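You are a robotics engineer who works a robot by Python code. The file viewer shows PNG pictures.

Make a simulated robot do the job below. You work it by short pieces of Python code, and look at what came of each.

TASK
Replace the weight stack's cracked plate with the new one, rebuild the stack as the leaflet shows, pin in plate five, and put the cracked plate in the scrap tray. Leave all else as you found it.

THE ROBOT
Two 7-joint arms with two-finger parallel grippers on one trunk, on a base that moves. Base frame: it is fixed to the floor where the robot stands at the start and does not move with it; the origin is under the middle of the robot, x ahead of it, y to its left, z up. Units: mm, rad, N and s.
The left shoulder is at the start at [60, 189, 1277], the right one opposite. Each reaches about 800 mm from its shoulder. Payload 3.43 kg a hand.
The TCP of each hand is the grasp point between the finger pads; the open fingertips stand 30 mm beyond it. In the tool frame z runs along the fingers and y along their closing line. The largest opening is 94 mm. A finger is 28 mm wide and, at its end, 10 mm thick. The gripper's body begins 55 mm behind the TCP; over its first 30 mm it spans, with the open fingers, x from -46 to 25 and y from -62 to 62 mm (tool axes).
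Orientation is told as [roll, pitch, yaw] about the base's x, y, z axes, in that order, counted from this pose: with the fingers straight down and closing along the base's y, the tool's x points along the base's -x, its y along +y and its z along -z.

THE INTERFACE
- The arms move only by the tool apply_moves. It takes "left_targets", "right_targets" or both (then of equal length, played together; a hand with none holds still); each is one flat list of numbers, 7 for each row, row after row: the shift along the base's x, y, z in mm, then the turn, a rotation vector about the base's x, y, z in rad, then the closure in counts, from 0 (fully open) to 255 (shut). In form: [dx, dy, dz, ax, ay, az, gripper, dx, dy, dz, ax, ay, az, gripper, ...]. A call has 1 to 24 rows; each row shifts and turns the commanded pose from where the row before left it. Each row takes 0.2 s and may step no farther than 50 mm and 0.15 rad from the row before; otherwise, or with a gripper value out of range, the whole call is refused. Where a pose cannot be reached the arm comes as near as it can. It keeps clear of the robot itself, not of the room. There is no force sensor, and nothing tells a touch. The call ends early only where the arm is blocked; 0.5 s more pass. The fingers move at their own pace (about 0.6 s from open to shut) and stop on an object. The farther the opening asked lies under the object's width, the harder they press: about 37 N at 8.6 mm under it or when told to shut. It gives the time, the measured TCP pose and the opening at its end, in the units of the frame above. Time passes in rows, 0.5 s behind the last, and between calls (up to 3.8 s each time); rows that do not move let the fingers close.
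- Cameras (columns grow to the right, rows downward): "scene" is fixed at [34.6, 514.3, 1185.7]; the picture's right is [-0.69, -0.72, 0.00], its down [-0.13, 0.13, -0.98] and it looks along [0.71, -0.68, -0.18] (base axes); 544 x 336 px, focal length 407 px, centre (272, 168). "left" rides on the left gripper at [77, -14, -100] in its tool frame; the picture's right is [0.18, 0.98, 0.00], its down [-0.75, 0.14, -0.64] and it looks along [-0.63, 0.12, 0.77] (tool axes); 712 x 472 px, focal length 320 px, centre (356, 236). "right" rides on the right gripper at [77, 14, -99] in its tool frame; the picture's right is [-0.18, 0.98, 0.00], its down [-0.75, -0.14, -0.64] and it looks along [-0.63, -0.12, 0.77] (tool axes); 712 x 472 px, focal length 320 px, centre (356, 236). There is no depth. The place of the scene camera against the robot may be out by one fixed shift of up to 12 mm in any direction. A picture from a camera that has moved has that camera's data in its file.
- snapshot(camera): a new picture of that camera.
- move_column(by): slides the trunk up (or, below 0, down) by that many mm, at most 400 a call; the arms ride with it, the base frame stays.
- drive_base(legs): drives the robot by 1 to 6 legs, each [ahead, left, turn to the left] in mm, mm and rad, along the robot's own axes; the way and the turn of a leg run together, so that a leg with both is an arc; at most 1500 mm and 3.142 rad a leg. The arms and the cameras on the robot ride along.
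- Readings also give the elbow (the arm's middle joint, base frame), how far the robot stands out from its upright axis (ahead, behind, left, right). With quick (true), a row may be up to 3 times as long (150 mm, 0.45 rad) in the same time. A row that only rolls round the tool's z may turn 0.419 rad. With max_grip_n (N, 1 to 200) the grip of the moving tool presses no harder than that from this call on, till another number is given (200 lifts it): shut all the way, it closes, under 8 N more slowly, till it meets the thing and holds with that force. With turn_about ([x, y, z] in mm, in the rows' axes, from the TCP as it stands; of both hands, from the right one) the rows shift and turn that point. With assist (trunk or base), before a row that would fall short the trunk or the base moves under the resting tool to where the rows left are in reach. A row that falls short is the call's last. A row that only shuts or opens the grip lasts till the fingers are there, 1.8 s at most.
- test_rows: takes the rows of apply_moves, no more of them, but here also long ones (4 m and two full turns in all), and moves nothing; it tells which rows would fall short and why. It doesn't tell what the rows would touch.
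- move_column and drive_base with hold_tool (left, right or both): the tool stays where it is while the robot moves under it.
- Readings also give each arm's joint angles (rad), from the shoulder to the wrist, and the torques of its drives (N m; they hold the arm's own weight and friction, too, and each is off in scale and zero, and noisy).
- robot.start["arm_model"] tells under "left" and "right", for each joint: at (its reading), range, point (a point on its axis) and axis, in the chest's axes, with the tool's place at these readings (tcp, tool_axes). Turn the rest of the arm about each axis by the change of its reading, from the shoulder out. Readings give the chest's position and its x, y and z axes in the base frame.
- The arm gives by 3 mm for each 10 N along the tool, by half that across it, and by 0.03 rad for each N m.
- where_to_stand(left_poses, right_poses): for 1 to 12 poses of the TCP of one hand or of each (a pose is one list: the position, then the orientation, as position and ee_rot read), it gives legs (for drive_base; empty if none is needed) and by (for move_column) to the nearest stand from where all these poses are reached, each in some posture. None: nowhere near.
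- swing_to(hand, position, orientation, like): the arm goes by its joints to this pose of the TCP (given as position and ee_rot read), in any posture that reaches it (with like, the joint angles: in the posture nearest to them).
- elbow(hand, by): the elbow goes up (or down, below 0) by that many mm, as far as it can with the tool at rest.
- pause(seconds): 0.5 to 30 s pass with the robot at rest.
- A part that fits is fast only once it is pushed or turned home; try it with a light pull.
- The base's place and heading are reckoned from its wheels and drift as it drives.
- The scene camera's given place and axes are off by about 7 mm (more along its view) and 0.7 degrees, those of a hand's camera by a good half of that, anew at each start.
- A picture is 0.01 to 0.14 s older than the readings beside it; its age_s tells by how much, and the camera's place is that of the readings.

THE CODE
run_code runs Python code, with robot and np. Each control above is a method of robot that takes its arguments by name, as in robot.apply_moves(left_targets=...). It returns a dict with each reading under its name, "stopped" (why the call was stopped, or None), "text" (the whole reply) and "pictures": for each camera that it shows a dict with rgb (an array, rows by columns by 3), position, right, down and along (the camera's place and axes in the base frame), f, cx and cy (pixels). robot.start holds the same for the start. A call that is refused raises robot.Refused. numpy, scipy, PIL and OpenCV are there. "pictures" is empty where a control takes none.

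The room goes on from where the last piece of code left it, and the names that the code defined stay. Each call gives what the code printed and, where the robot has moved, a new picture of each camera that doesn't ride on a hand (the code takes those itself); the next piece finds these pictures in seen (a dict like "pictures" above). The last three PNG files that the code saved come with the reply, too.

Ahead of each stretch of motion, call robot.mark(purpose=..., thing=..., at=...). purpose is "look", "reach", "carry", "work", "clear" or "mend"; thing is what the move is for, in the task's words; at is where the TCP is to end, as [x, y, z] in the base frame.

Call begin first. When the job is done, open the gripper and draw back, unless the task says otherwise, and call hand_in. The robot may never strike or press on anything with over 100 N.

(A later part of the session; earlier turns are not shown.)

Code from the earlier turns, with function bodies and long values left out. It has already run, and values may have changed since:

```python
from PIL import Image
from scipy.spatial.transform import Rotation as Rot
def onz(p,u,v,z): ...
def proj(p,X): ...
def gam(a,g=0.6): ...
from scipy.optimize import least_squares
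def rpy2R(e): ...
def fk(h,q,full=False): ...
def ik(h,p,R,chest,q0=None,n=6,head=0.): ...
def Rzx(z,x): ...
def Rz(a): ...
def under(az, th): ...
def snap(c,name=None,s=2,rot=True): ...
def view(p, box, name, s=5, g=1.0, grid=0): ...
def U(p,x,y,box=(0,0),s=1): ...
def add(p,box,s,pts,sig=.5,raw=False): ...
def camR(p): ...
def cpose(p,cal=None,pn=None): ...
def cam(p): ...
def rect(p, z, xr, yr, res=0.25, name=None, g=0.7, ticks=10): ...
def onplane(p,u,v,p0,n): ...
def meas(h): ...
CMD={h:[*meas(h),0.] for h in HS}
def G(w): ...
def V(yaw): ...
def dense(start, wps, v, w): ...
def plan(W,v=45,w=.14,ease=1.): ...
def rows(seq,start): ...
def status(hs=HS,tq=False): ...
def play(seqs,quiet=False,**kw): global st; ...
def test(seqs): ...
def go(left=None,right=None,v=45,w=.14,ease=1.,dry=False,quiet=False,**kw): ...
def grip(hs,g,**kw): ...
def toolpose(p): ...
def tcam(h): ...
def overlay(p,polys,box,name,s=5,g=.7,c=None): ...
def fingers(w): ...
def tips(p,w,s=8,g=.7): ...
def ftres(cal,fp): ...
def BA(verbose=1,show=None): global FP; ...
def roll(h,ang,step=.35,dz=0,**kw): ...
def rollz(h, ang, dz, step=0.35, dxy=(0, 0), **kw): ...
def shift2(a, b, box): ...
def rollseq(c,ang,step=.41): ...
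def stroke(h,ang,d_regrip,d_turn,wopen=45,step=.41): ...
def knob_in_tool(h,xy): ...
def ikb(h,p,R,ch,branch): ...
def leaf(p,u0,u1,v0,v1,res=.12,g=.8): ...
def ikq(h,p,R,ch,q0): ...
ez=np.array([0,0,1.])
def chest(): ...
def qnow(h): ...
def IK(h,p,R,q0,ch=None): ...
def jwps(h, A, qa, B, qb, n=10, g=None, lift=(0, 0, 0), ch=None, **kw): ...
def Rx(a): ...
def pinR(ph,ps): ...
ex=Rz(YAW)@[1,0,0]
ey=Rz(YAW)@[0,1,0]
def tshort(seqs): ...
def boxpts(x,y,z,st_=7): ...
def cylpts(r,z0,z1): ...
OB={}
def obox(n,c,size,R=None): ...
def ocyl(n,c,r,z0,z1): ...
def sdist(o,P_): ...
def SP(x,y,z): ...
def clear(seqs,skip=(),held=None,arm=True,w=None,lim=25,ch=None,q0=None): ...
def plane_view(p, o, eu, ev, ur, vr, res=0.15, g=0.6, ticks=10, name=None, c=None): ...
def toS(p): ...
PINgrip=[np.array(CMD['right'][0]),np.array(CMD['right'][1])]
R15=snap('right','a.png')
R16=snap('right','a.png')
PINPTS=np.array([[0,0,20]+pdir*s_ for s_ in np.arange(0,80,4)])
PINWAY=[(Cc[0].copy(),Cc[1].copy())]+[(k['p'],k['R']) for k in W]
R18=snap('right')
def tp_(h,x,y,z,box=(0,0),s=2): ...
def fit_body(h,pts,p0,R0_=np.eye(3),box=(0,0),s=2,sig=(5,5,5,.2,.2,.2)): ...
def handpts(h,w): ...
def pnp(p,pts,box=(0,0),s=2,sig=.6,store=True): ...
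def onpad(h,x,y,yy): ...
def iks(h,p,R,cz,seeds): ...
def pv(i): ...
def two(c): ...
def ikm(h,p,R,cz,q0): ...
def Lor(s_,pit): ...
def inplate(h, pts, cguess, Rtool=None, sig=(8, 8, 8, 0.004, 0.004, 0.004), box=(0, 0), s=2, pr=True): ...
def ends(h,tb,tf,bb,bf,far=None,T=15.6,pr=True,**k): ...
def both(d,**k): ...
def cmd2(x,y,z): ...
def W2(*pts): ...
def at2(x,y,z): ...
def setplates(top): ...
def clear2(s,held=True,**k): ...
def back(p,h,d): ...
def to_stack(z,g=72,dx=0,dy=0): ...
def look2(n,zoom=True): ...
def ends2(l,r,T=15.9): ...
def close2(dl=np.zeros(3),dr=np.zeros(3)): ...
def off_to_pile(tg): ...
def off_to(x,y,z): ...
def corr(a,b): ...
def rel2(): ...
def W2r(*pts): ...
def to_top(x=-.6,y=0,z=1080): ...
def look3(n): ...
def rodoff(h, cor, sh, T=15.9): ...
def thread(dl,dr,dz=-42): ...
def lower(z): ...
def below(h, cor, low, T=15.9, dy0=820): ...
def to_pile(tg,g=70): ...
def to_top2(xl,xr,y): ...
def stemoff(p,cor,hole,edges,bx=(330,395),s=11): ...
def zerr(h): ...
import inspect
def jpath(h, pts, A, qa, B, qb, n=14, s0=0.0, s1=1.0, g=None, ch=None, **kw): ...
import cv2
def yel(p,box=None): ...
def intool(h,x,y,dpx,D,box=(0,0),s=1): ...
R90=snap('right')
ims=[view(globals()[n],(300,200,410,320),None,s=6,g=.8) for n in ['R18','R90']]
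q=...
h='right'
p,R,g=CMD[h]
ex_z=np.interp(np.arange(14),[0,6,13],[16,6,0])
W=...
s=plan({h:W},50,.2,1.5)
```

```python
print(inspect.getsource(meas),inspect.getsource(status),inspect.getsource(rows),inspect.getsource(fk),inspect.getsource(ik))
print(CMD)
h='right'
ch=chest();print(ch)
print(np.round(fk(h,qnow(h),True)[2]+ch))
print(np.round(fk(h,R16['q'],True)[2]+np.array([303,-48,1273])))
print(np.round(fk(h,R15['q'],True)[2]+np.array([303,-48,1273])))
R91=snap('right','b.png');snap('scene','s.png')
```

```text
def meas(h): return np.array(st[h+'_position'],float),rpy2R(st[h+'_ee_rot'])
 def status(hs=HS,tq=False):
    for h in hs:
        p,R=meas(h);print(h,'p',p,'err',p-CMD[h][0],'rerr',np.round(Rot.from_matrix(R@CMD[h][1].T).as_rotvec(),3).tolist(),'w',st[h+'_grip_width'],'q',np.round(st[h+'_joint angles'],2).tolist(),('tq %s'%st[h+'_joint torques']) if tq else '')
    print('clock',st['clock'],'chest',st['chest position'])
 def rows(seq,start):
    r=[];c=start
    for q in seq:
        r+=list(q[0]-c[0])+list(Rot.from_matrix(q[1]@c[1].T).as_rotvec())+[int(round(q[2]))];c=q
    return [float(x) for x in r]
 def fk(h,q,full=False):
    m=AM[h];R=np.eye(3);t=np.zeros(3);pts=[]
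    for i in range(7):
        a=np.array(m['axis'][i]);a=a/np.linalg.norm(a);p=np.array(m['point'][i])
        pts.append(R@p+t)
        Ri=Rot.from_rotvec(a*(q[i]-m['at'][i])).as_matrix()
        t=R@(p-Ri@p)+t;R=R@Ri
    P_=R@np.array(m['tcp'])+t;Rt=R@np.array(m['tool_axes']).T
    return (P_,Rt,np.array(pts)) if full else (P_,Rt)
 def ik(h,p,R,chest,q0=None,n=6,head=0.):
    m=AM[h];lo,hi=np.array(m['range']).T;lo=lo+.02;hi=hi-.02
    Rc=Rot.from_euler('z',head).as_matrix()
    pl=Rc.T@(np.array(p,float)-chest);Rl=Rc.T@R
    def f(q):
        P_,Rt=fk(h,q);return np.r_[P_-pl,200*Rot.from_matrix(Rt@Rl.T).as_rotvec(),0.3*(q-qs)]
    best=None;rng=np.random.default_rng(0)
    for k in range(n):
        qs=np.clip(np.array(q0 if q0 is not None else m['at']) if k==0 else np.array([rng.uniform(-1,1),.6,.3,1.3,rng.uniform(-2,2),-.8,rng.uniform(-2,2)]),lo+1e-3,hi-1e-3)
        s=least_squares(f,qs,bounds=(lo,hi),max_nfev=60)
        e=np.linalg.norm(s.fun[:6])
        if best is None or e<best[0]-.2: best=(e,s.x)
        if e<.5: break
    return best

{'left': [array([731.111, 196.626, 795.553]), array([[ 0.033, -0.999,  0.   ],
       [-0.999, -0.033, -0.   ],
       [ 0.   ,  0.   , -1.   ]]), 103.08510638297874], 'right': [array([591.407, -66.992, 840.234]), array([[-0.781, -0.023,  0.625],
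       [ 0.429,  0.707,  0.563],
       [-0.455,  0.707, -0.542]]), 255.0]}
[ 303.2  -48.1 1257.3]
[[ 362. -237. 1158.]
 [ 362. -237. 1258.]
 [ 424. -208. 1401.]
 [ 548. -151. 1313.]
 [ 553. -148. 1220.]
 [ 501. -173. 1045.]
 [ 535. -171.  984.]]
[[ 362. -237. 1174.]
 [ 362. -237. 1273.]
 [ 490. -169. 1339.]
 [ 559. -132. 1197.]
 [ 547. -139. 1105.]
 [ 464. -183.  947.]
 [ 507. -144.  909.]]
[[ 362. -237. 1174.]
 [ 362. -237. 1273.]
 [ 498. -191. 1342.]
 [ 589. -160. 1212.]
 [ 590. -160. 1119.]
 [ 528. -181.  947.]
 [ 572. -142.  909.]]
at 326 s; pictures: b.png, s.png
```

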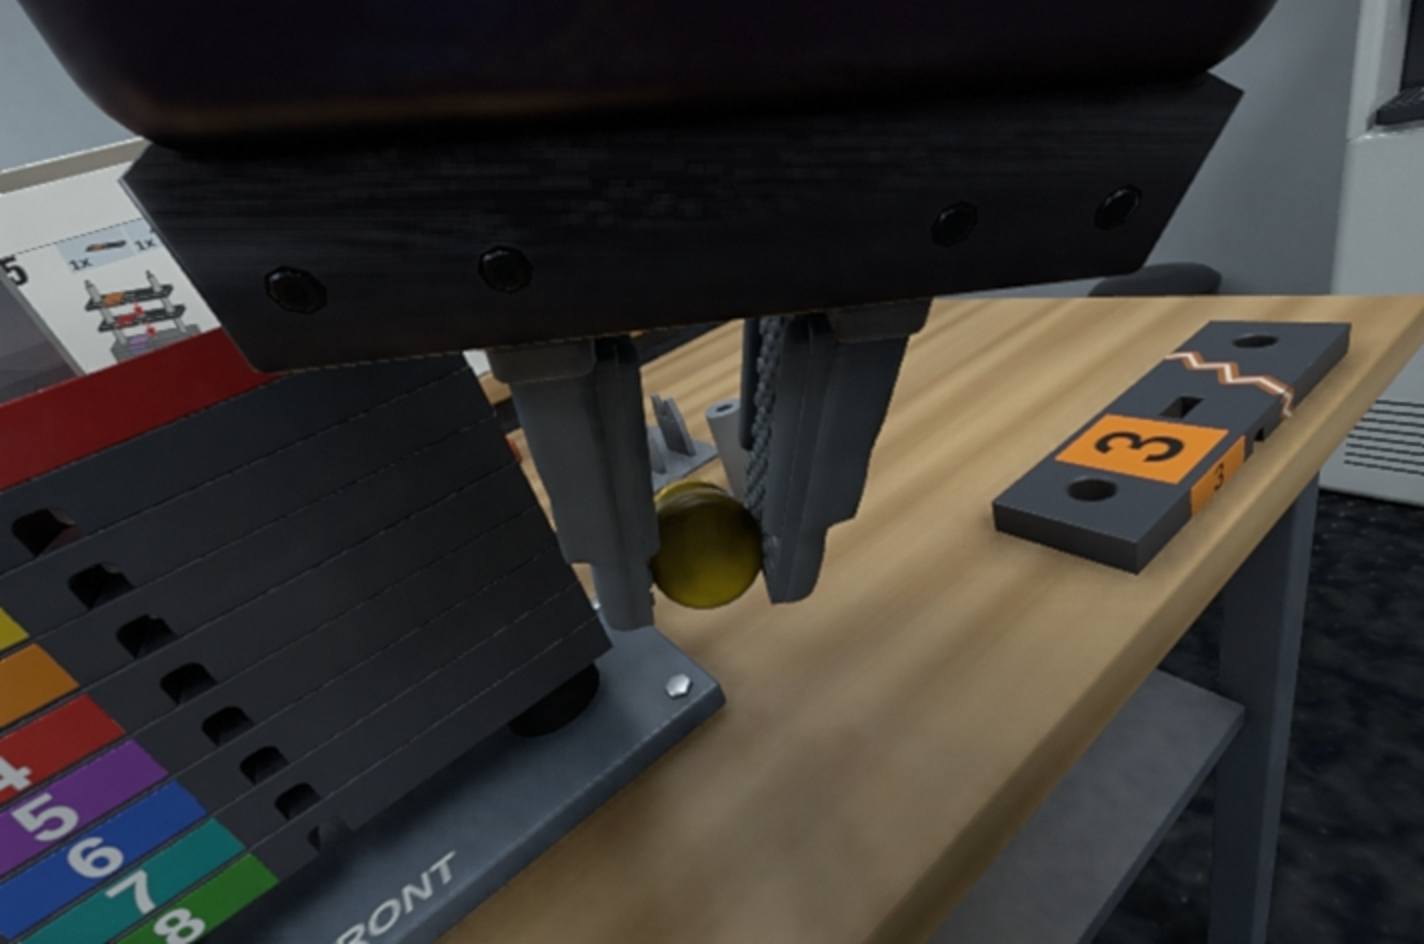

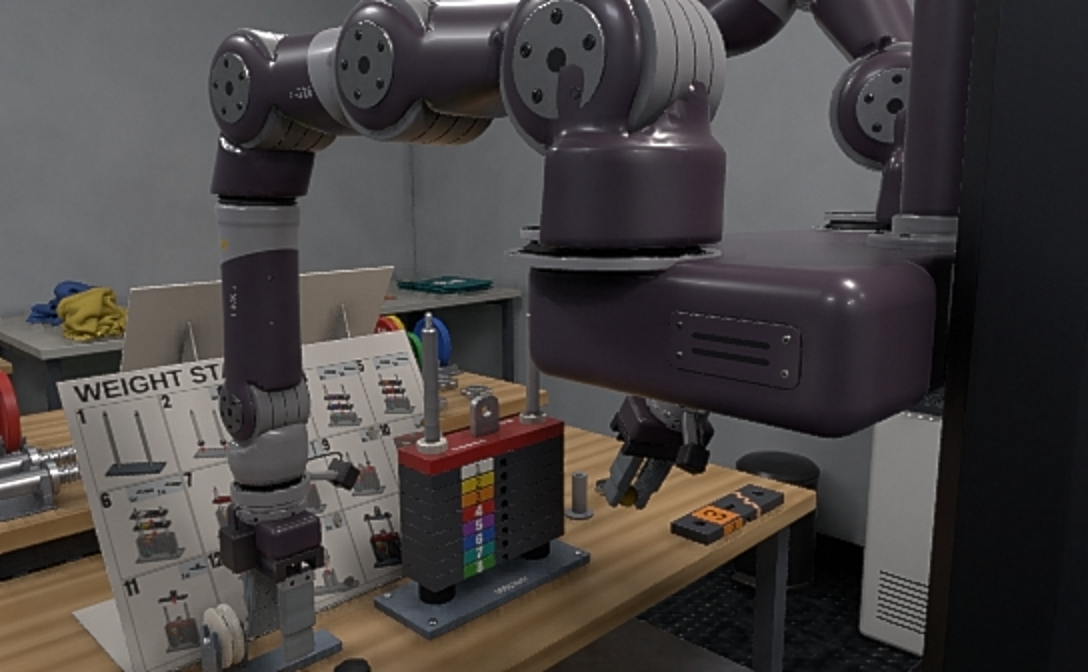

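```python
h='right';pm,Rm_=meas(h);CMD[h]=[pm.copy(),Rm_.copy(),255.]
pR16,RR16=np.array(R16['tcp']),rpy2R(R16['rpy'])
tgt=pR16-2*ex
Rmid=Rot.from_rotvec(Rot.from_matrix(RR16@Rm_.T).as_rotvec()*.2).as_matrix()@Rm_
Rmid2=Rot.from_rotvec(Rot.from_matrix(RR16@Rm_.T).as_rotvec()*.65).as_matrix()@Rm_
W=[dict(p=[597,-150,828],R=Rmid,r=15,v=25),dict(p=[590,-100,826],R=Rmid2,r=15),dict(p=tgt,R=RR16,v=25)]
s=plan({h:W},35,.135,1.)
clear(s,held=PINPTS,lim=30)
q=qnow(h)
for k in s[h]:
    q=IK(h,k[0],k[1],q);P_=fk(h,q,True)[2]+chest();print(np.round(k[0]),np.round(q,2),np.round(P_[4]),np.round(P_[5]))
print(robot.test_rows(right_targets=rows(s[h],CMD[h]))['text'])
```

```text
right 7 rows; near: {'held/plates': (11.8, 7)} ik 0.0 [-0.5, 0.86, 1.64, 1.05, -0.2, -1.4, 0.9]
[ 600. -163.  856.] [-0.44  0.5   1.51  1.47  0.22 -0.85  0.7 ] [ 552. -148. 1206.] [ 497. -174. 1033.]
[ 598. -152.  835.] [-0.44  0.61  1.54  1.36  0.15 -0.93  0.75] [ 548. -148. 1179.] [ 489. -176. 1008.]
[ 595. -134.  827.] [-0.46  0.68  1.58  1.27  0.07 -1.04  0.8 ] [ 541. -148. 1161.] [ 479. -179.  991.]
[ 592. -113.  827.] [-0.49  0.74  1.61  1.2  -0.01 -1.15  0.85] [ 534. -145. 1146.] [ 470. -179.  977.]
[590. -94. 830.] [-0.51  0.79  1.63  1.13 -0.08 -1.25  0.89] [ 528. -145. 1134.] [ 464. -181.  966.]
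[590. -76. 837.] [-0.5   0.83  1.64  1.08 -0.16 -1.35  0.9 ] [ 526. -148. 1125.] [ 462. -183.  957.]
[590. -68. 841.] [-0.5   0.86  1.64  1.05 -0.2  -1.4   0.9 ] [ 526. -149. 1121.] [ 462. -183.  952.]
every row is in reach
at 326 s; pictures: scene
```

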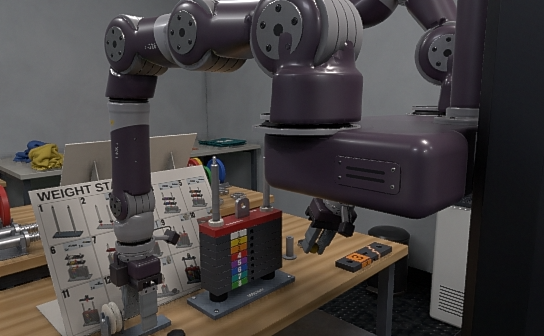

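```python
h='right';ch=chest()
def ikfix(h,p,R,q0,j,val,ch):
    f=lambda x:np.r_[fk(h,x)[0]+ch-p,200*Rot.from_matrix(fk(h,x)[1]@R.T).as_rotvec(),200*(x[j]-val)]
    r=least_squares(f,q0);return np.linalg.norm(r.fun),r.x
q=qnow(h)
for v in (1.485,1.4,1.3,1.2,1.1,1.0,.9):
    e,q=ikfix(h,pm,Rm_,q,2,v,ch);P_=fk(h,q,True)[2]+ch;print(round(e,2),np.round(q,2),np.round(P_[3]),np.round(P_[4]))
print(PINWAY[3][0])
print(R16['q'],R15['q'])
```

```text
0.0 [-0.44  0.45  1.48  1.53  0.26 -0.81  0.67] [ 548. -150. 1312.] [ 553. -147. 1219.]
0.0 [-0.44  0.52  1.4   1.59  0.25 -0.85  0.68] [ 558. -145. 1310.] [ 560. -144. 1217.]
0.0 [-0.44  0.59  1.3   1.66  0.24 -0.9   0.7 ] [ 569. -140. 1306.] [ 567. -141. 1213.]
0.0 [-0.44  0.67  1.2   1.73  0.23 -0.94  0.71] [ 580. -135. 1303.] [ 574. -138. 1210.]
0.0 [-0.44  0.74  1.1   1.79  0.23 -0.98  0.72] [ 590. -130. 1299.] [ 580. -135. 1206.]
0.0 [-0.44  0.82  1.    1.86  0.22 -1.02  0.73] [ 599. -126. 1295.] [ 586. -132. 1203.]
0.0 [-0.44  0.89  0.9   1.93  0.22 -1.06  0.74] [ 608. -122. 1290.] [ 591. -130. 1199.]
[ 602.777 -167.938  864.218]
[-0.487  1.145  1.278  1.255 -0.206 -1.524  0.871] [-0.325  1.122  1.168  1.22  -0.349 -1.344  0.846]
at 326 s; pictures: none, as the robot has not moved
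```

```python
h='right'
robot.mark(purpose='mend',thing='pin',at=[float(x) for x in pm])
st=robot.elbow(hand='right',by=-15);print(st['stopped']);status([h])
robot.mark(purpose='carry',thing='pin',at=[float(x) for x in PINgrip[0]])
W=[dict(p=[597,-148,835],R=Rmid,r=15,v=25),dict(p=[591,-100,830],R=Rmid2,r=15),dict(p=tgt,R=RR16,v=25)]
s=plan({h:W},35,.135,1.)
clear(s,held=PINPTS,lim=30)
play(s)
R92=snap('right','b.png')
ims=[view(globals()[n],(270,170,430,330),None,s=4.5,g=.6) for n in ['R16','R92']]
W=Image.new('RGB',(720*2,720))
for i,im in enumerate(ims): W.paste(im,(720*i,0))
W.save('a.png')
```

```text
None
right p [ 601.4 -167.6  865.5] err [0.5 0.  0. ] rerr [-0.002, 0.001, -0.001] w 24.2 q [-0.43, 0.78, 1.14, 1.71, 0.23, -0.98, 0.71] 
clock 326.6 chest [302.7, -46.2, 1274.2]
right 7 rows; near: {'held/plates': (11.8, 7)} ik 0.0 [-0.48, 1.14, 1.27, 1.29, -0.21, -1.54, 0.86]
right p [590.  -68.6 842.3] err [-0.201 -0.234  1.1  ] rerr [-0.002, 0.001, -0.008] w 24.2 q [-0.49, 1.12, 1.29, 1.28, -0.2, -1.53, 0.87] tq [0.06, -9.31, -1.2, 1.42, -0.26, -1.11, -0.02]
clock 329.0 chest [302.6, -46.0, 1274.1]
at 329 s; pictures: scene, b.png, a.png
```

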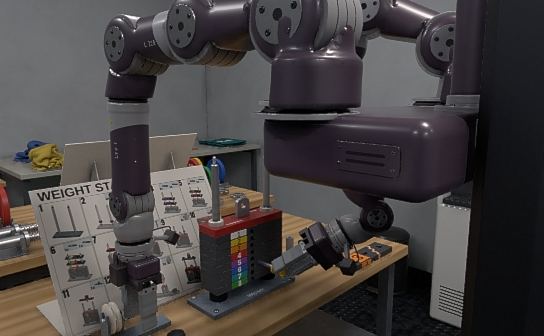

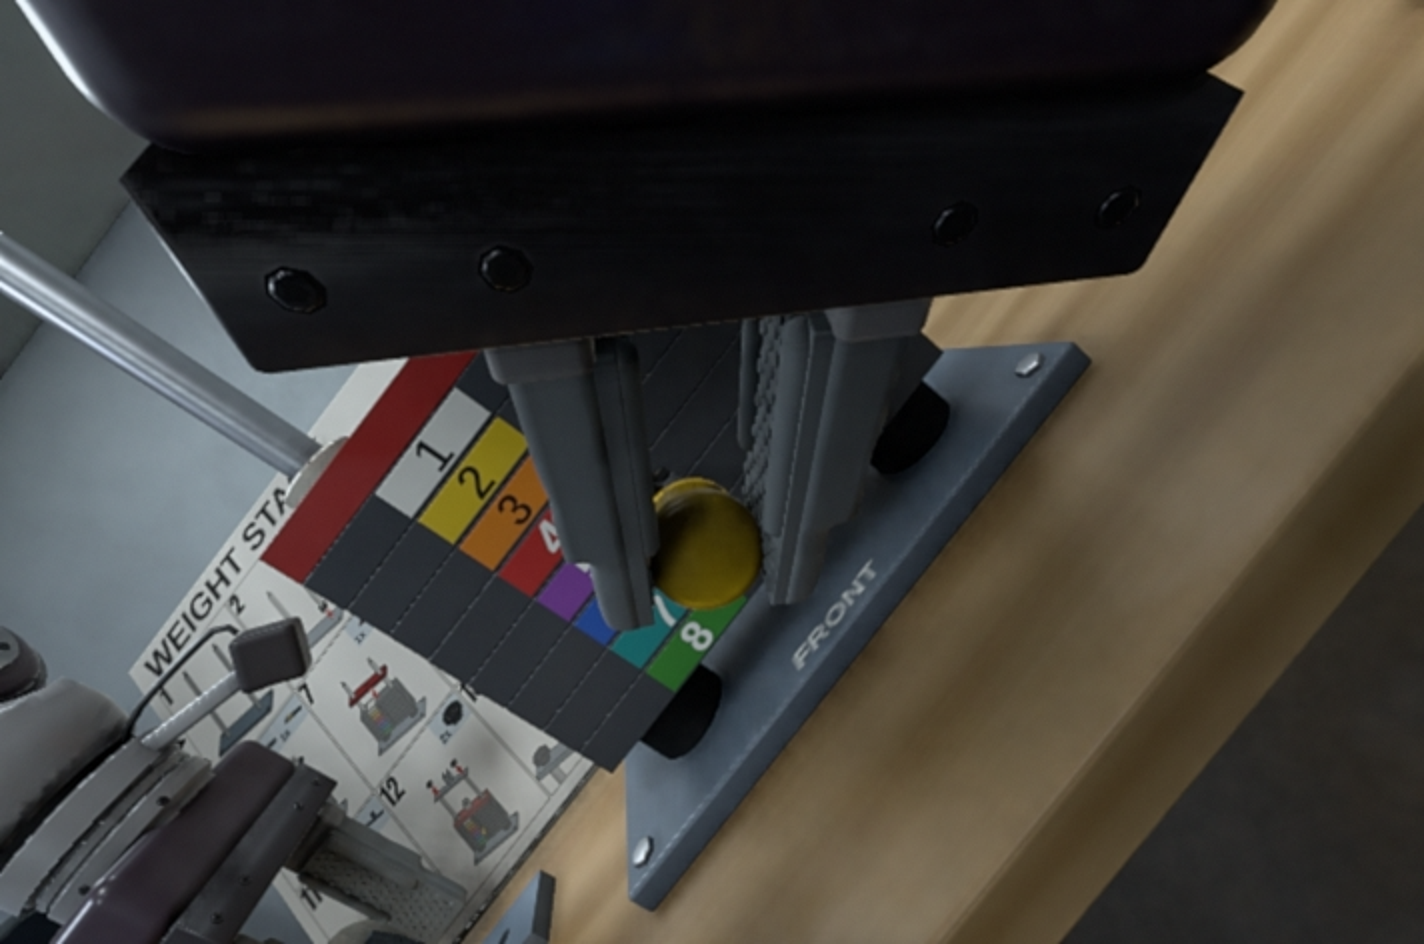

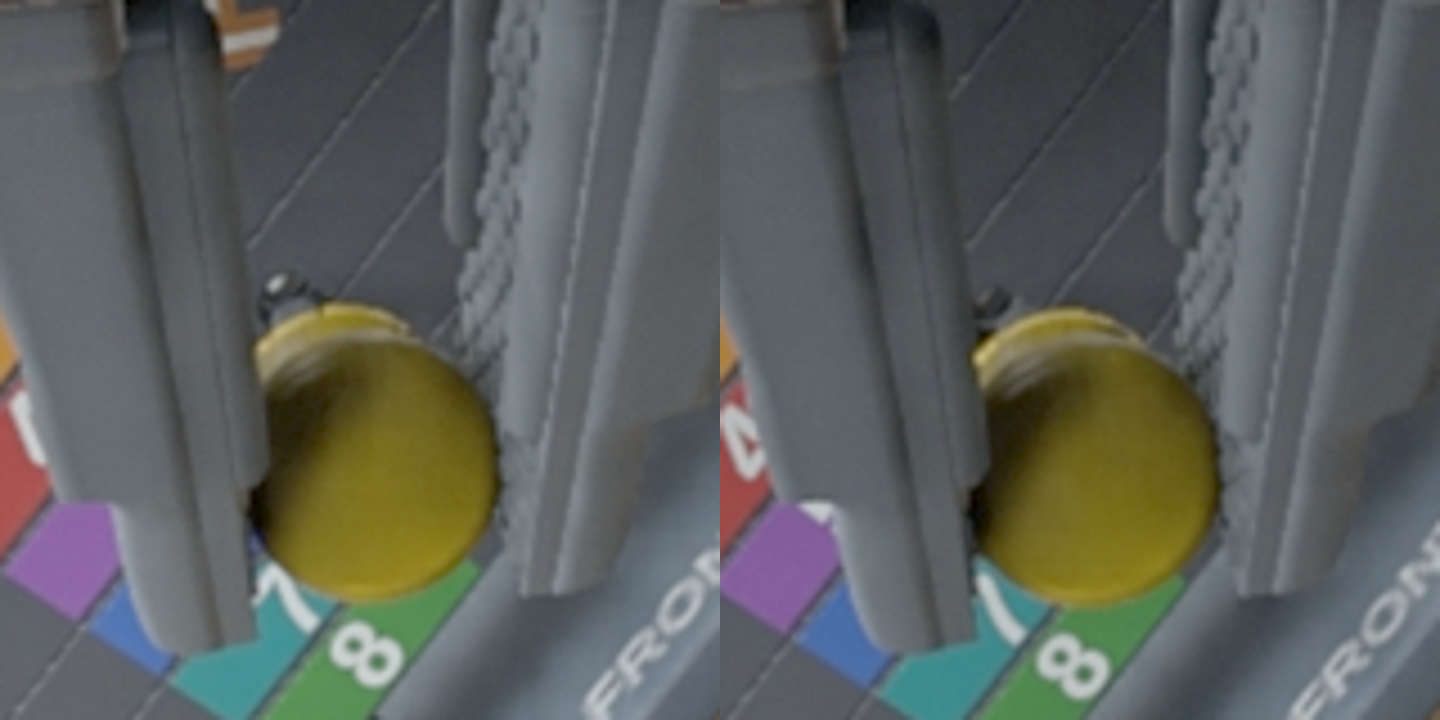

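```python
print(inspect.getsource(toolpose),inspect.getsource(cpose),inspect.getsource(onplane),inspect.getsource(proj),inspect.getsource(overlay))
def up_(c,X,box=(0,0),s=1):
    uv=proj(c,np.atleast_2d(X));return (np.array([712,472])-uv-np.array(box))*s
print('tip',up_(tcam('right'),PINPTS[[0,5,-1]],(270,170),4.5))
for P_ in (R16,R92):
    print('groove5',up_(cam(P_),np.array([SP(-29,0,829.4),SP(-29,0,845.4),SP(-3,0,829.4)]),(270,170),4.5))
ims=[view(globals()[n],(315,215,365,260),None,s=14,g=.5) for n in ['R16','R92']]
W=Image.new('RGB',(700*2,630))
for i,im in enumerate(ims): W.paste(im,(700*i,0))
W.save('a.png')
S92=snap('scene');view(S92,(225,225,305,295),'s.png',s=12,g=.6)
```

```text
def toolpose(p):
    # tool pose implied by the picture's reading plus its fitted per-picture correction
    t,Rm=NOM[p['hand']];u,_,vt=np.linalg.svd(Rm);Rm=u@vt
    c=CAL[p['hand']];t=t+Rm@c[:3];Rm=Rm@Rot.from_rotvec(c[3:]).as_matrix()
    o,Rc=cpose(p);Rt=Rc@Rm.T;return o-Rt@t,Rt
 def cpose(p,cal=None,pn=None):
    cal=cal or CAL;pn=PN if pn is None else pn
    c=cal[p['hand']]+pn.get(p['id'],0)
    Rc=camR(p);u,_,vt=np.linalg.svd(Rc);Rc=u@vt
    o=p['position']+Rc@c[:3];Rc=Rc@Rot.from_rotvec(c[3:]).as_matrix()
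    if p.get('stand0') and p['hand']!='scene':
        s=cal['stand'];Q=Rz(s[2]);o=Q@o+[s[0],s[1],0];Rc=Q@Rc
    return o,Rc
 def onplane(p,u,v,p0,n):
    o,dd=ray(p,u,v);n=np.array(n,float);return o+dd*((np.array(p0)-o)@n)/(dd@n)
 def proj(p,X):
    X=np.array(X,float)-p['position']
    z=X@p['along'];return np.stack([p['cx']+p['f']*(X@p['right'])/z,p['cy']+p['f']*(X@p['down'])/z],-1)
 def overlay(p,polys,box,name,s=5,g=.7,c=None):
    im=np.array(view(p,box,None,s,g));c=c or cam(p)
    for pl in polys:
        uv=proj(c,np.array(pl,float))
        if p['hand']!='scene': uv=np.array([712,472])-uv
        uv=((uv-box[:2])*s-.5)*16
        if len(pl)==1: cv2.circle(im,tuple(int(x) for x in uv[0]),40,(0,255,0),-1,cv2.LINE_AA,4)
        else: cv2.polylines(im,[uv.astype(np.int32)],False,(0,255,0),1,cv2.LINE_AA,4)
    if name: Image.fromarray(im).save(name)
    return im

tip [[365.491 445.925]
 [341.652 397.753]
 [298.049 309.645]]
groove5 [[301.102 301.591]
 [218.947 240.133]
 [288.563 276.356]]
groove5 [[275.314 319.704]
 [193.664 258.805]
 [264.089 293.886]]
at 329 s; pictures: a.png, s.png
```

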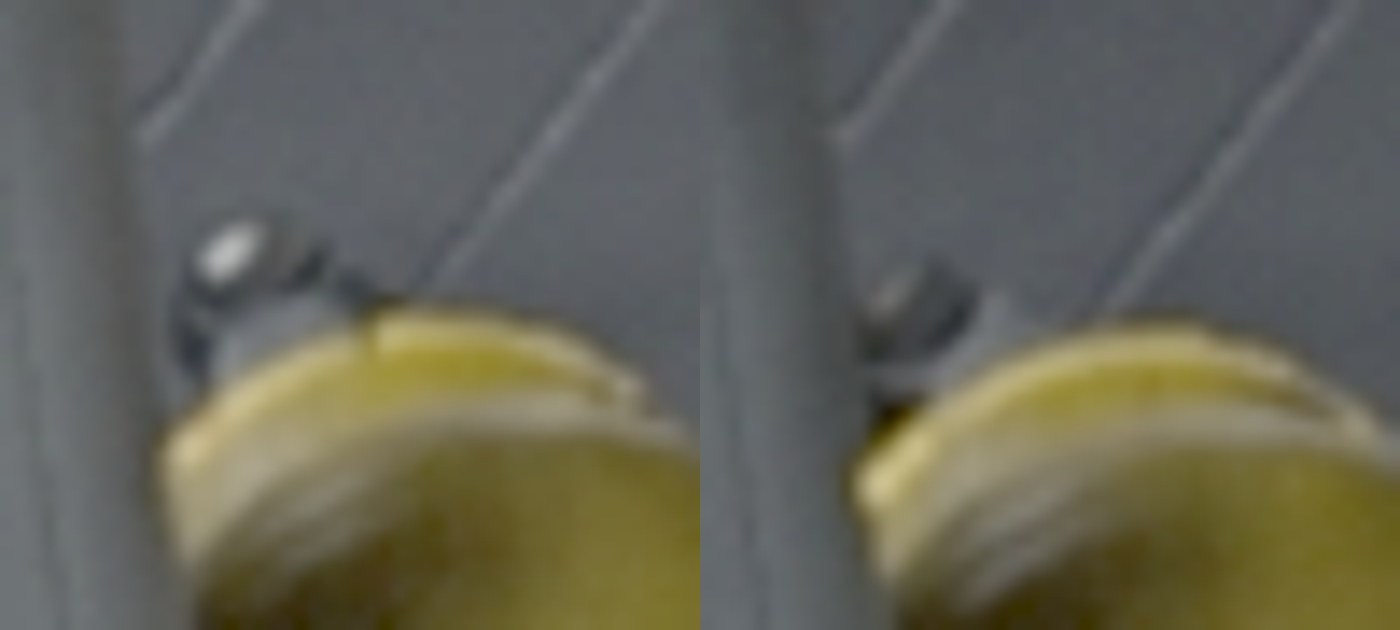

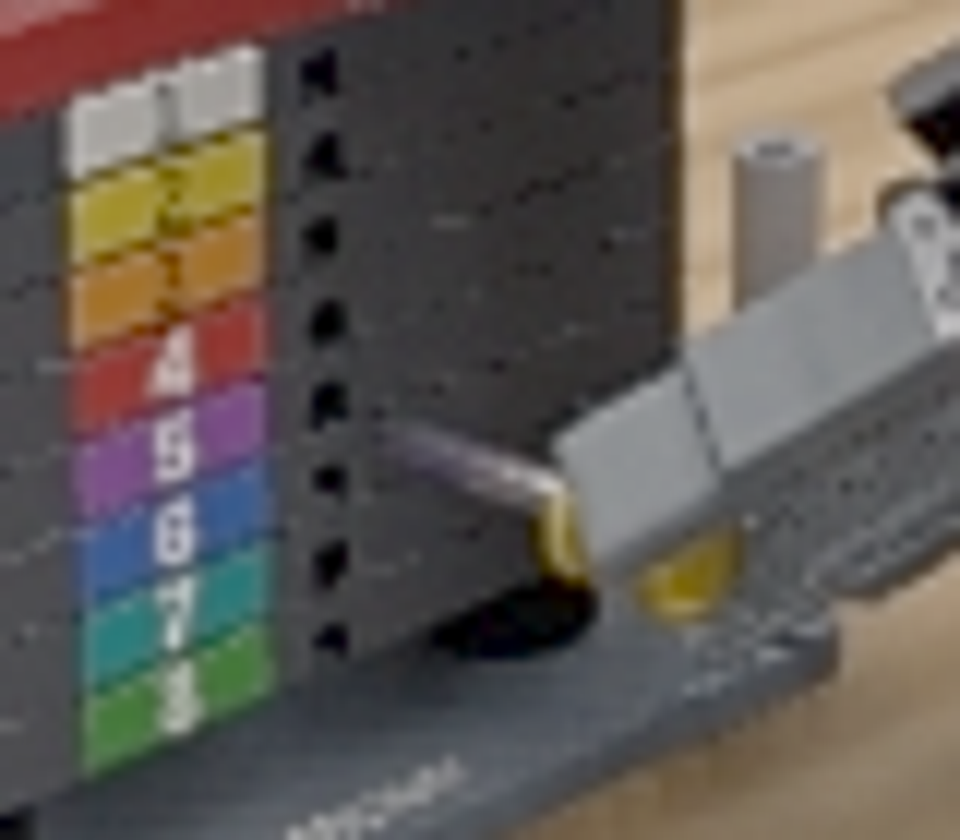

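```python
def gray(p,g=.6): return cv2.cvtColor(np.ascontiguousarray(gam(p['rgb'],g)).astype(np.uint8),cv2.COLOR_RGB2GRAY)
def relpose(A,B,X,win=15,sigr=.02,show=None):
    # X: 3D points (world, in A's fitted frame); returns tool pose of B in the same frame
    h=A['hand'];ca=cam(A);ua=proj(ca,X);pb,Rb=toolpose(B);ub=proj(cam(B),X)
    ub2,ok,er=cv2.calcOpticalFlowPyrLK(gray(A),gray(B),(ua-.5).astype(np.float32),(ub-.5).astype(np.float32).copy(),winSize=(win,win),maxLevel=1,flags=cv2.OPTFLOW_USE_INITIAL_FLOW)
    ub2=ub2+.5;ok=ok.ravel()>0;c=tcam(h)
    f=lambda x:np.r_[((proj(c,(X-pb-x[:3])@(Rot.from_rotvec(x[3:]).as_matrix()@Rb))-ub2)[ok]).ravel()/.25,x[:3]/4,x[3:]/sigr]
    r=least_squares(f,np.zeros(6),loss='soft_l1');res=np.linalg.norm(r.fun[:-6].reshape(-1,2),axis=1)*.25
    print('res',np.round(res,1))
    return pb+r.x[:3],Rot.from_rotvec(r.x[3:]).as_matrix()@Rb
# features in R16 (2x upright px of the montage are at 1x): front plane of the stack, and base plate
fr=[(132,282),(152,293),(189,249),(210,261),(222,275),(230,211),(250,224),(247,286),(270,295),(288,308),(306,321),(325,334),(338,344),(216,232),(240,242),(258,256),(352,315),(308,383)]
X=[onplane(*U(R16,x,y),SP(-29,0,0),ex) for x,y in fr]+[onz(*U(R16,x,y),z) for x,y,z in [(519,177,753),(324,422,753),(548,177,750),(328,450,745),(420,306,750.5),(405,326,750.5),(435,286,750.5)]]
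X=np.array(X)
overlay(R16,[[x] for x in X],(100,150,570,470),'a.png',s=3)
p16,Rr16=toolpose(R16)
p92,Rr92=relpose(R16,R92,X)
print(p16,p92,Rot.from_matrix(Rr16@Rr92.T).as_rotvec())
for nm,(p,R) in dict(R15=toolpose(R15),R16=(p16,Rr16),R92=(p92,Rr92),R92r=toolpose(R92)).items():
    print(nm,'knob',toS(p+R@PINPTS[0]),'tip',toS(p+R@PINPTS[-1]))
```

```text
res [  1.2   1.1   0.4   0.1   0.7 102.2   0.7   1.1   0.9   4.4   0.6   0.7   0.8   0.3   0.3   0.2   0.4   0.2   0.4   0.3   1.3   0.2   0.2   0.4]
[590.967 -66.309 841.466] [589.062 -68.245 841.325] [0.002 0.002 0.011]
R15 knob [-50.618  -1.482 830.146] tip [ 25.382  -1.424 830.295]
R16 knob [-115.996    0.087  830.657] tip [-39.996   0.297 830.912]
R92 knob [-117.821   -1.958  830.515] tip [-41.824  -2.621 830.908]
R92r knob [-117.977   -3.807  829.784] tip [-41.98   -4.452 829.811]
at 329 s; pictures: a.png
```

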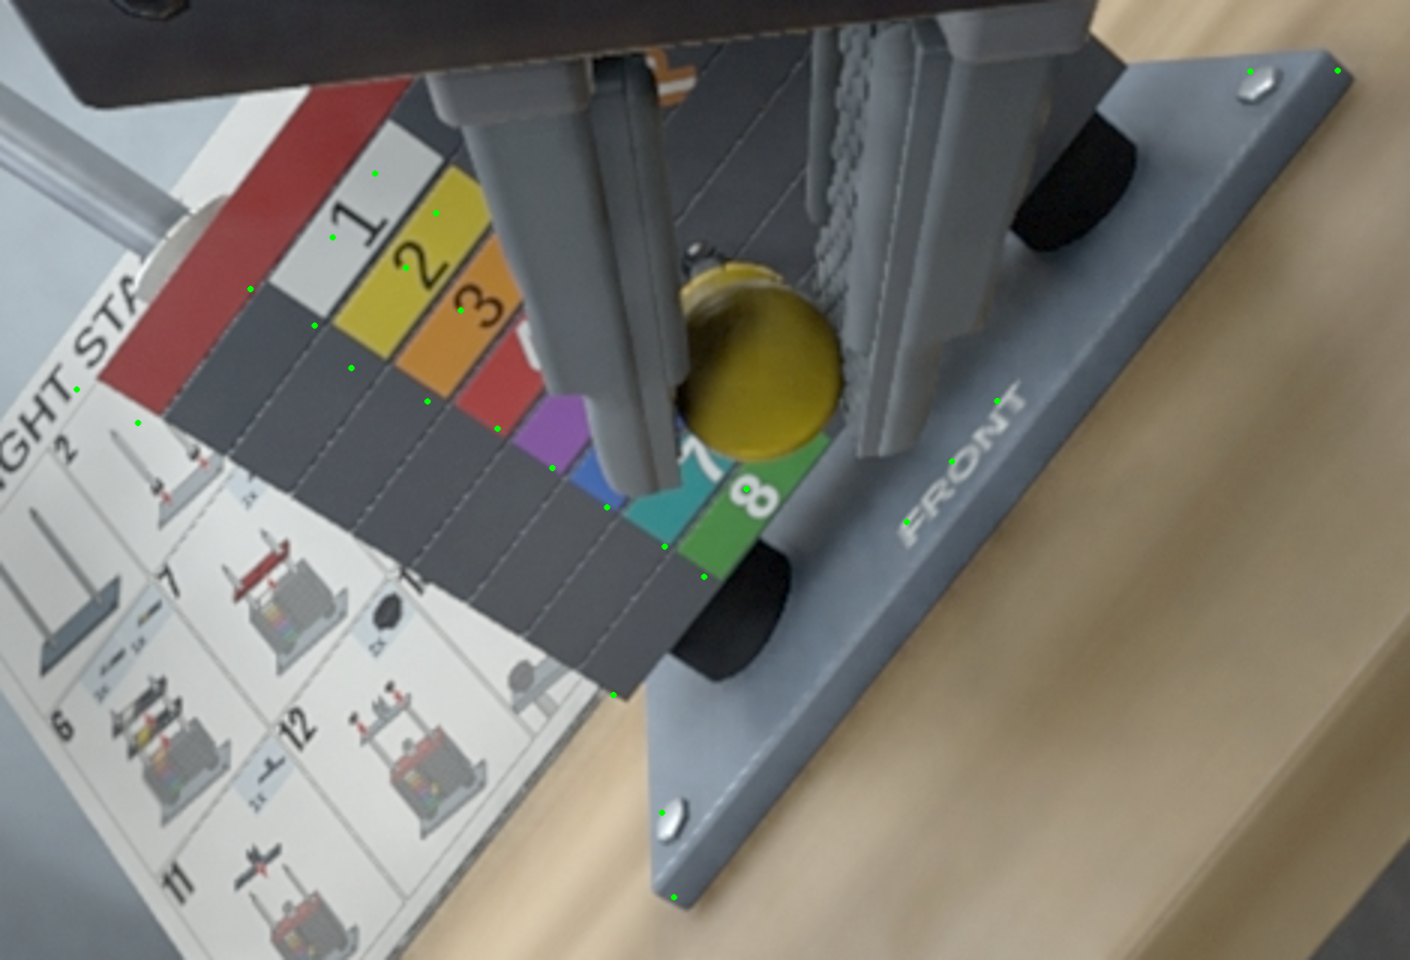

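```python
fr=[(98,378),(163,412),(271,283),(323,316),(388,358),(447,397),(500,434),(561,472),(668,543),(723,578),(398,122),(360,220),(420,265),(478,305),(755,495)]
X=[onplane(*U(R16,x,y,(100,150),3),SP(-29,0,0),ex) for x,y in fr]+[onz(*U(R16,x,y,(100,150),3),z) for x,y,z in [(1257,83,753),(672,820,753),(960,460,750.5),(915,530,750.5),(1005,400,750.5)]]
X=np.array(X);print(np.round([toS(x) for x in X],1))
p92,Rr92=relpose(R16,R92,X,win=11)
idx=[2,3,4,10,11,12,13,14,9,15,16,17,18,19,0,1]
p15,Rr15=relpose(R16,R15,X[idx],win=17)
for nm,(p,R) in dict(R15=(p15,Rr15),R16=(p16,Rr16),R92=(p92,Rr92)).items():
    print(nm,'knob',toS(p+R@PINPTS[0]),'tip',toS(p+R@PINPTS[-1]),Rot.from_matrix(R@Rr16.T).as_rotvec())
```

```text
[[ -29.   102.   924.9]
 [ -29.   100.8  909.8]
 [ -29.    62.7  907.9]
 [ -29.    62.4  894.8]
 [ -29.    62.2  878. ]
 [ -29.    62.2  862. ]
 [ -29.    62.5  847. ]
 [ -29.    62.   829.9]
 [ -29.    62.   797.9]
 [ -29.    61.7  780.9]
 [ -29.    16.8  906.8]
 [ -29.    39.6  900.8]
 [ -29.    40.2  884.7]
 [ -29.    40.2  869.1]
 [ -29.    39.8  787.9]
 [ -31.9 -115.6  753. ]
 [ -33.5  119.6  753. ]
 [ -28.9    2.4  750.5]
 [ -33.3   22.9  750.5]
 [ -27.7  -16.6  750.5]]
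res [  0.9   1.    0.6   0.2   0.5   0.6  18.    0.8   0.4   0.3   0.9   0.6   0.2   0.1   0.4 151.6   2.7   0.1   0.4   0.3]
res [ 2.6  2.2  1.5  3.6  2.2  3.9  2.8  2.4  0.7 23.9  0.1  1.7  2.3  5.   3. ]
R15 knob [-48.062  -0.465 830.598] tip [ 27.831   3.563 830.527] [0.006 0.005 0.05 ]
R16 knob [-115.996    0.087  830.657] tip [-39.996   0.297 830.912] [0. 0. 0.]
R92 knob [-116.588   -3.041  831.637] tip [-40.591  -2.533 831.15 ] [-0.004  0.01   0.004]
at 329 s; pictures: none, as the robot has not moved
```

```python
h='right';p,R,g=CMD[h]
tip=p+R@PINPTS[-1];R2=Rz(.005)@R
p2=tip+2.4*ey+.2*ez+9*ex-R2@PINPTS[-1]
go(right=[dict(p=p2,R=R2,v=8)],ease=.5)
R93=snap('right')
ims=[view(globals()[n],(310,210,365,265),None,s=13,g=.5) for n in ['R16','R93']]
W=Image.new('RGB',(715*2,715))
for i,im in enumerate(ims): W.paste(im,(715*i,0))
W.save('a.png')
S93=snap('scene');view(S93,(225,225,305,295),'s.png',s=12,g=.6)
p93,Rr93=relpose(R16,R93,X,win=11);print('knob',toS(p93+Rr93@PINPTS[0]),'tip',toS(p93+Rr93@PINPTS[-1]))
```

```text
right p [599.2 -67.1 842.3] err [ 0.014 -0.987  0.9  ] rerr [-0.002, 0.005, -0.002] w 24.2 q [-0.46, 1.11, 1.27, 1.28, -0.23, -1.5, 0.86] tq [0.21, -9.89, -1.57, 1.48, -0.3, -1.09, -0.06]
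clock 329.9 chest [302.7, -46.0, 1274.1]
res [  1.8  14.1   0.7   0.5   0.2   0.2   9.    0.3   0.2   0.1   0.6   0.3   0.5   0.2   0.3 139.    3.    0.6   0.5   0.8]
knob [-108.111   -2.391  830.172] tip [-32.149  -0.161 831.075]
at 330 s; pictures: scene, a.png, s.png
```

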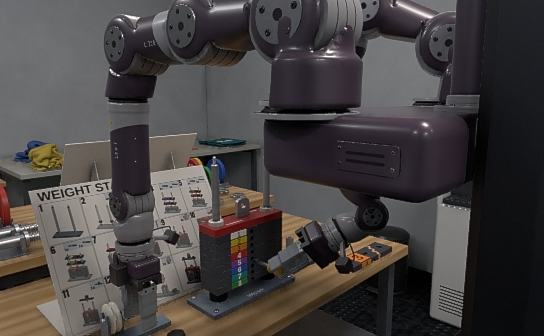

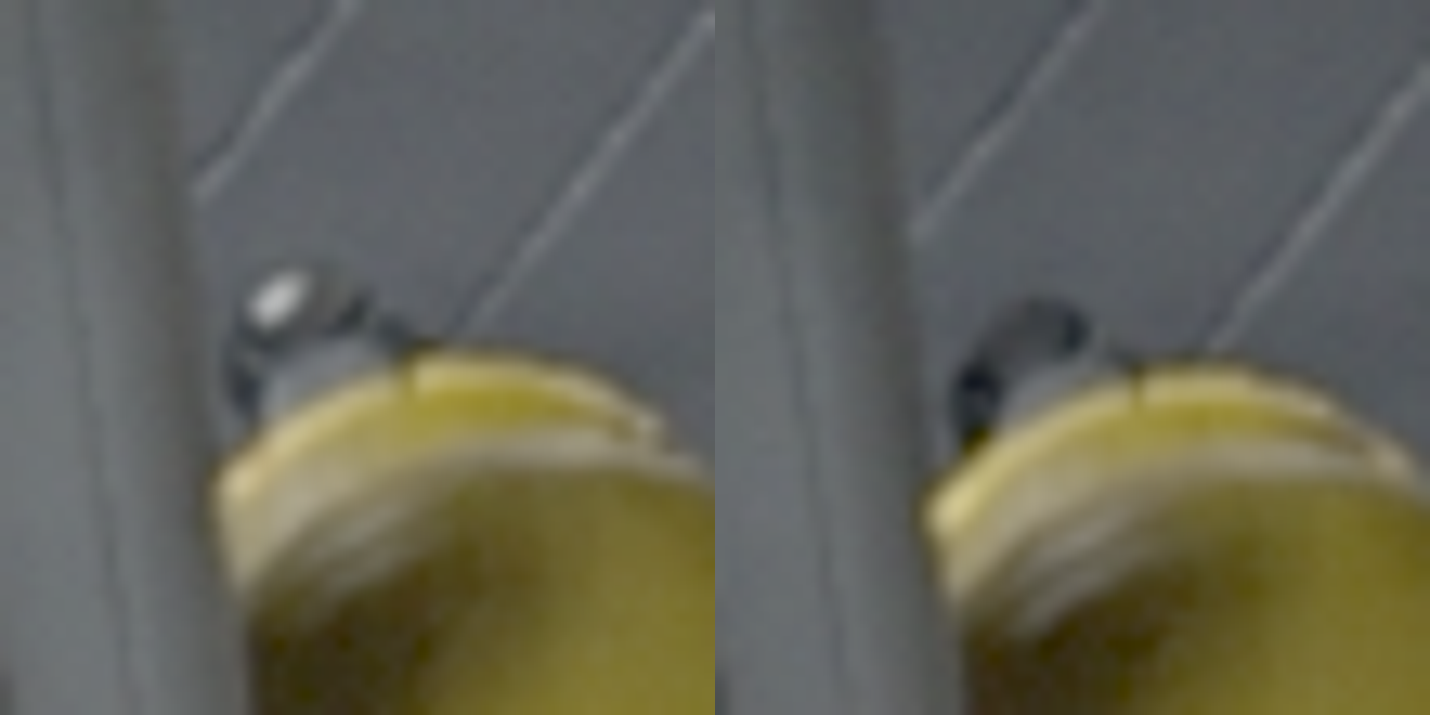

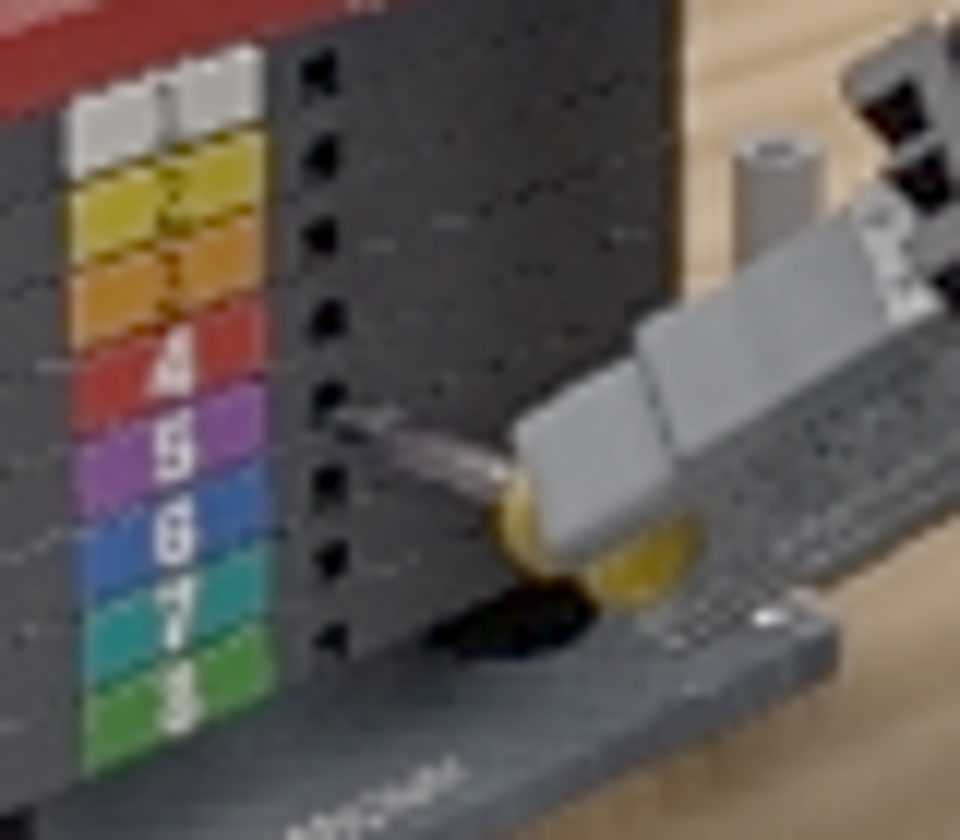

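```python
h='right';p,R,g=CMD[h]
robot.mark(purpose='work',thing='pin',at=[float(x) for x in PINgrip[0]])
go(right=[dict(p=p+34*ex+.3*ey-.5*ez,v=8)],ease=.6)
R94=snap('right');print(yel(R94),yel(R93))
view(R94,(230,160,450,340),'a.png',s=5,g=.6)
S94=snap('scene');view(S94,(225,225,305,295),'s.png',s=12,g=.6)
```

```text
right p [632.  -66.8 840.8] err [-1.158 -2.109 -0.1  ] rerr [-0.002, 0.005, -0.002] w 24.2 q [-0.37, 1.1, 1.21, 1.26, -0.31, -1.4, 0.84] tq [-0.83, -10.25, -2.1, 1.12, -0.09, -1.08, 0.01]
clock 331.3 chest [302.8, -46.2, 1274.1]
(array([354.725, 192.322]), array([ 333,  168,   48,   57, 1825], dtype=int32)) (array([354.695, 192.17 ]), array([ 333,  167,   48,   58, 1805], dtype=int32))
at 331 s; pictures: scene, a.png, s.png
```

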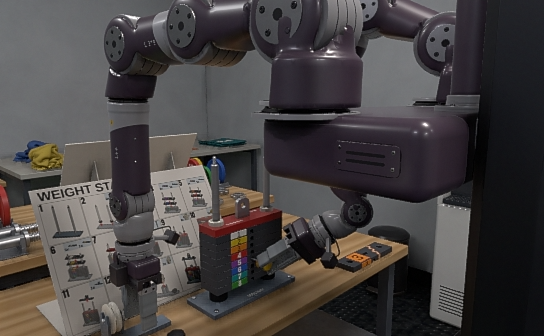

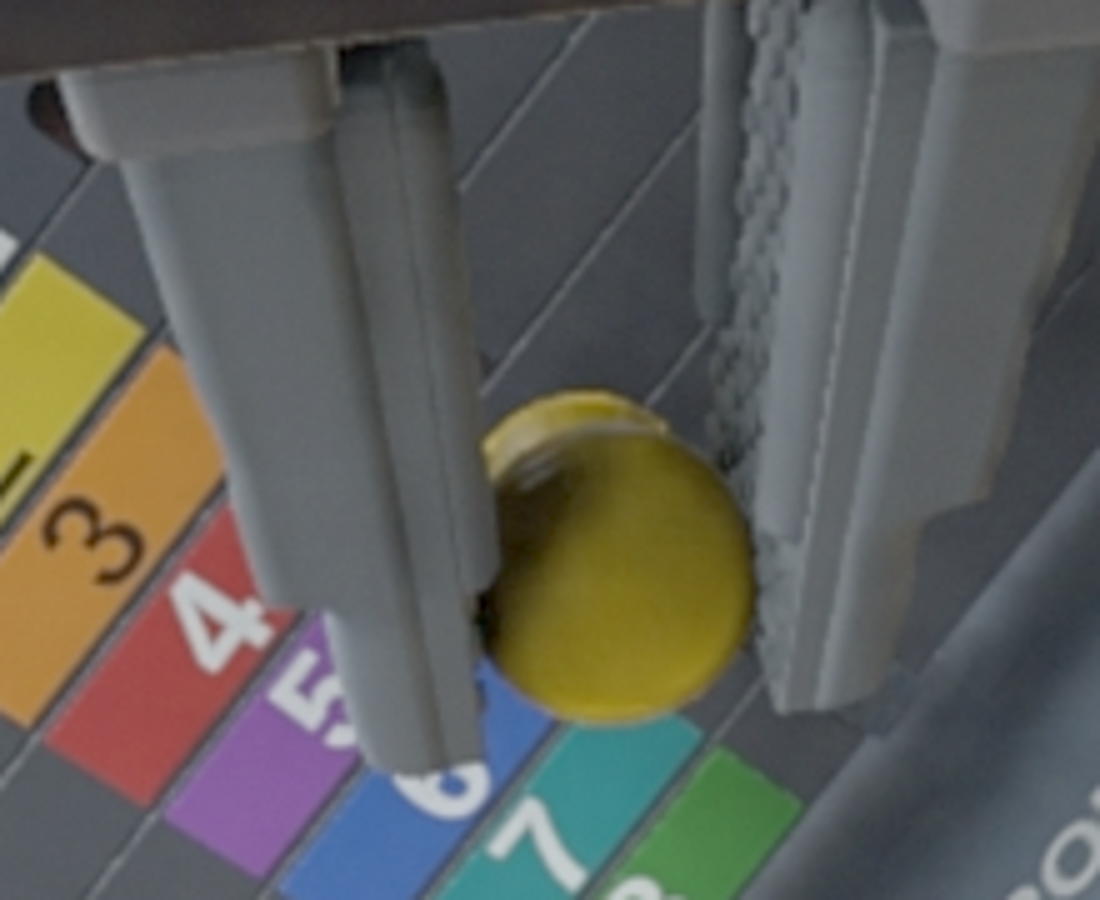

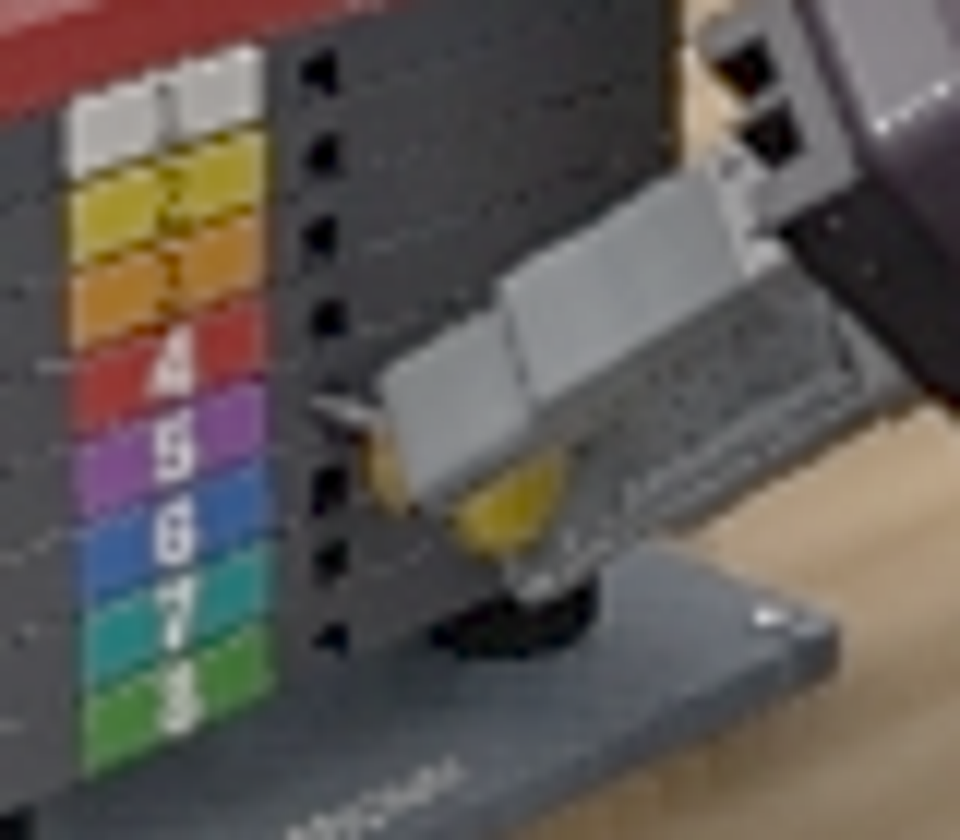

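```python
h='right';p,R,g=CMD[h]
go(right=[dict(p=p+20*ex+1.0*ey-.3*ez,v=8),dict(p=p+26.5*ex+1.2*ey-.4*ez,v=4)],ease=.5)
R95=snap('right');print(yel(R95),yel(R15))
ims=[view(globals()[n],(100,140,560,440),None,s=2,g=.6) for n in ['R15','R95']]
W=Image.new('RGB',(920,1200))
for i,im in enumerate(ims): W.paste(im,(0,600*i))
W.save('a.png')
S95=snap('scene');view(S95,(225,225,305,295),'s.png',s=12,g=.6)
```

```text
right p [656.4 -64.3 840.6] err [-3.204 -1.683  0.1  ] rerr [-0.002, 0.004, 0.001] w 24.2 q [-0.33, 1.1, 1.17, 1.24, -0.35, -1.34, 0.85] tq [0.71, -11.43, -3.81, -1.09, 0.73, -0.75, 0.05]
clock 332.5 chest [303.2, -47.1, 1274.6]
(array([354.914, 191.624]), array([ 333,  168,   48,   56, 1829], dtype=int32)) (array([354.596, 192.08 ]), array([ 333,  169,   47,   55, 1731], dtype=int32))
at 333 s; pictures: scene, a.png, s.png
```

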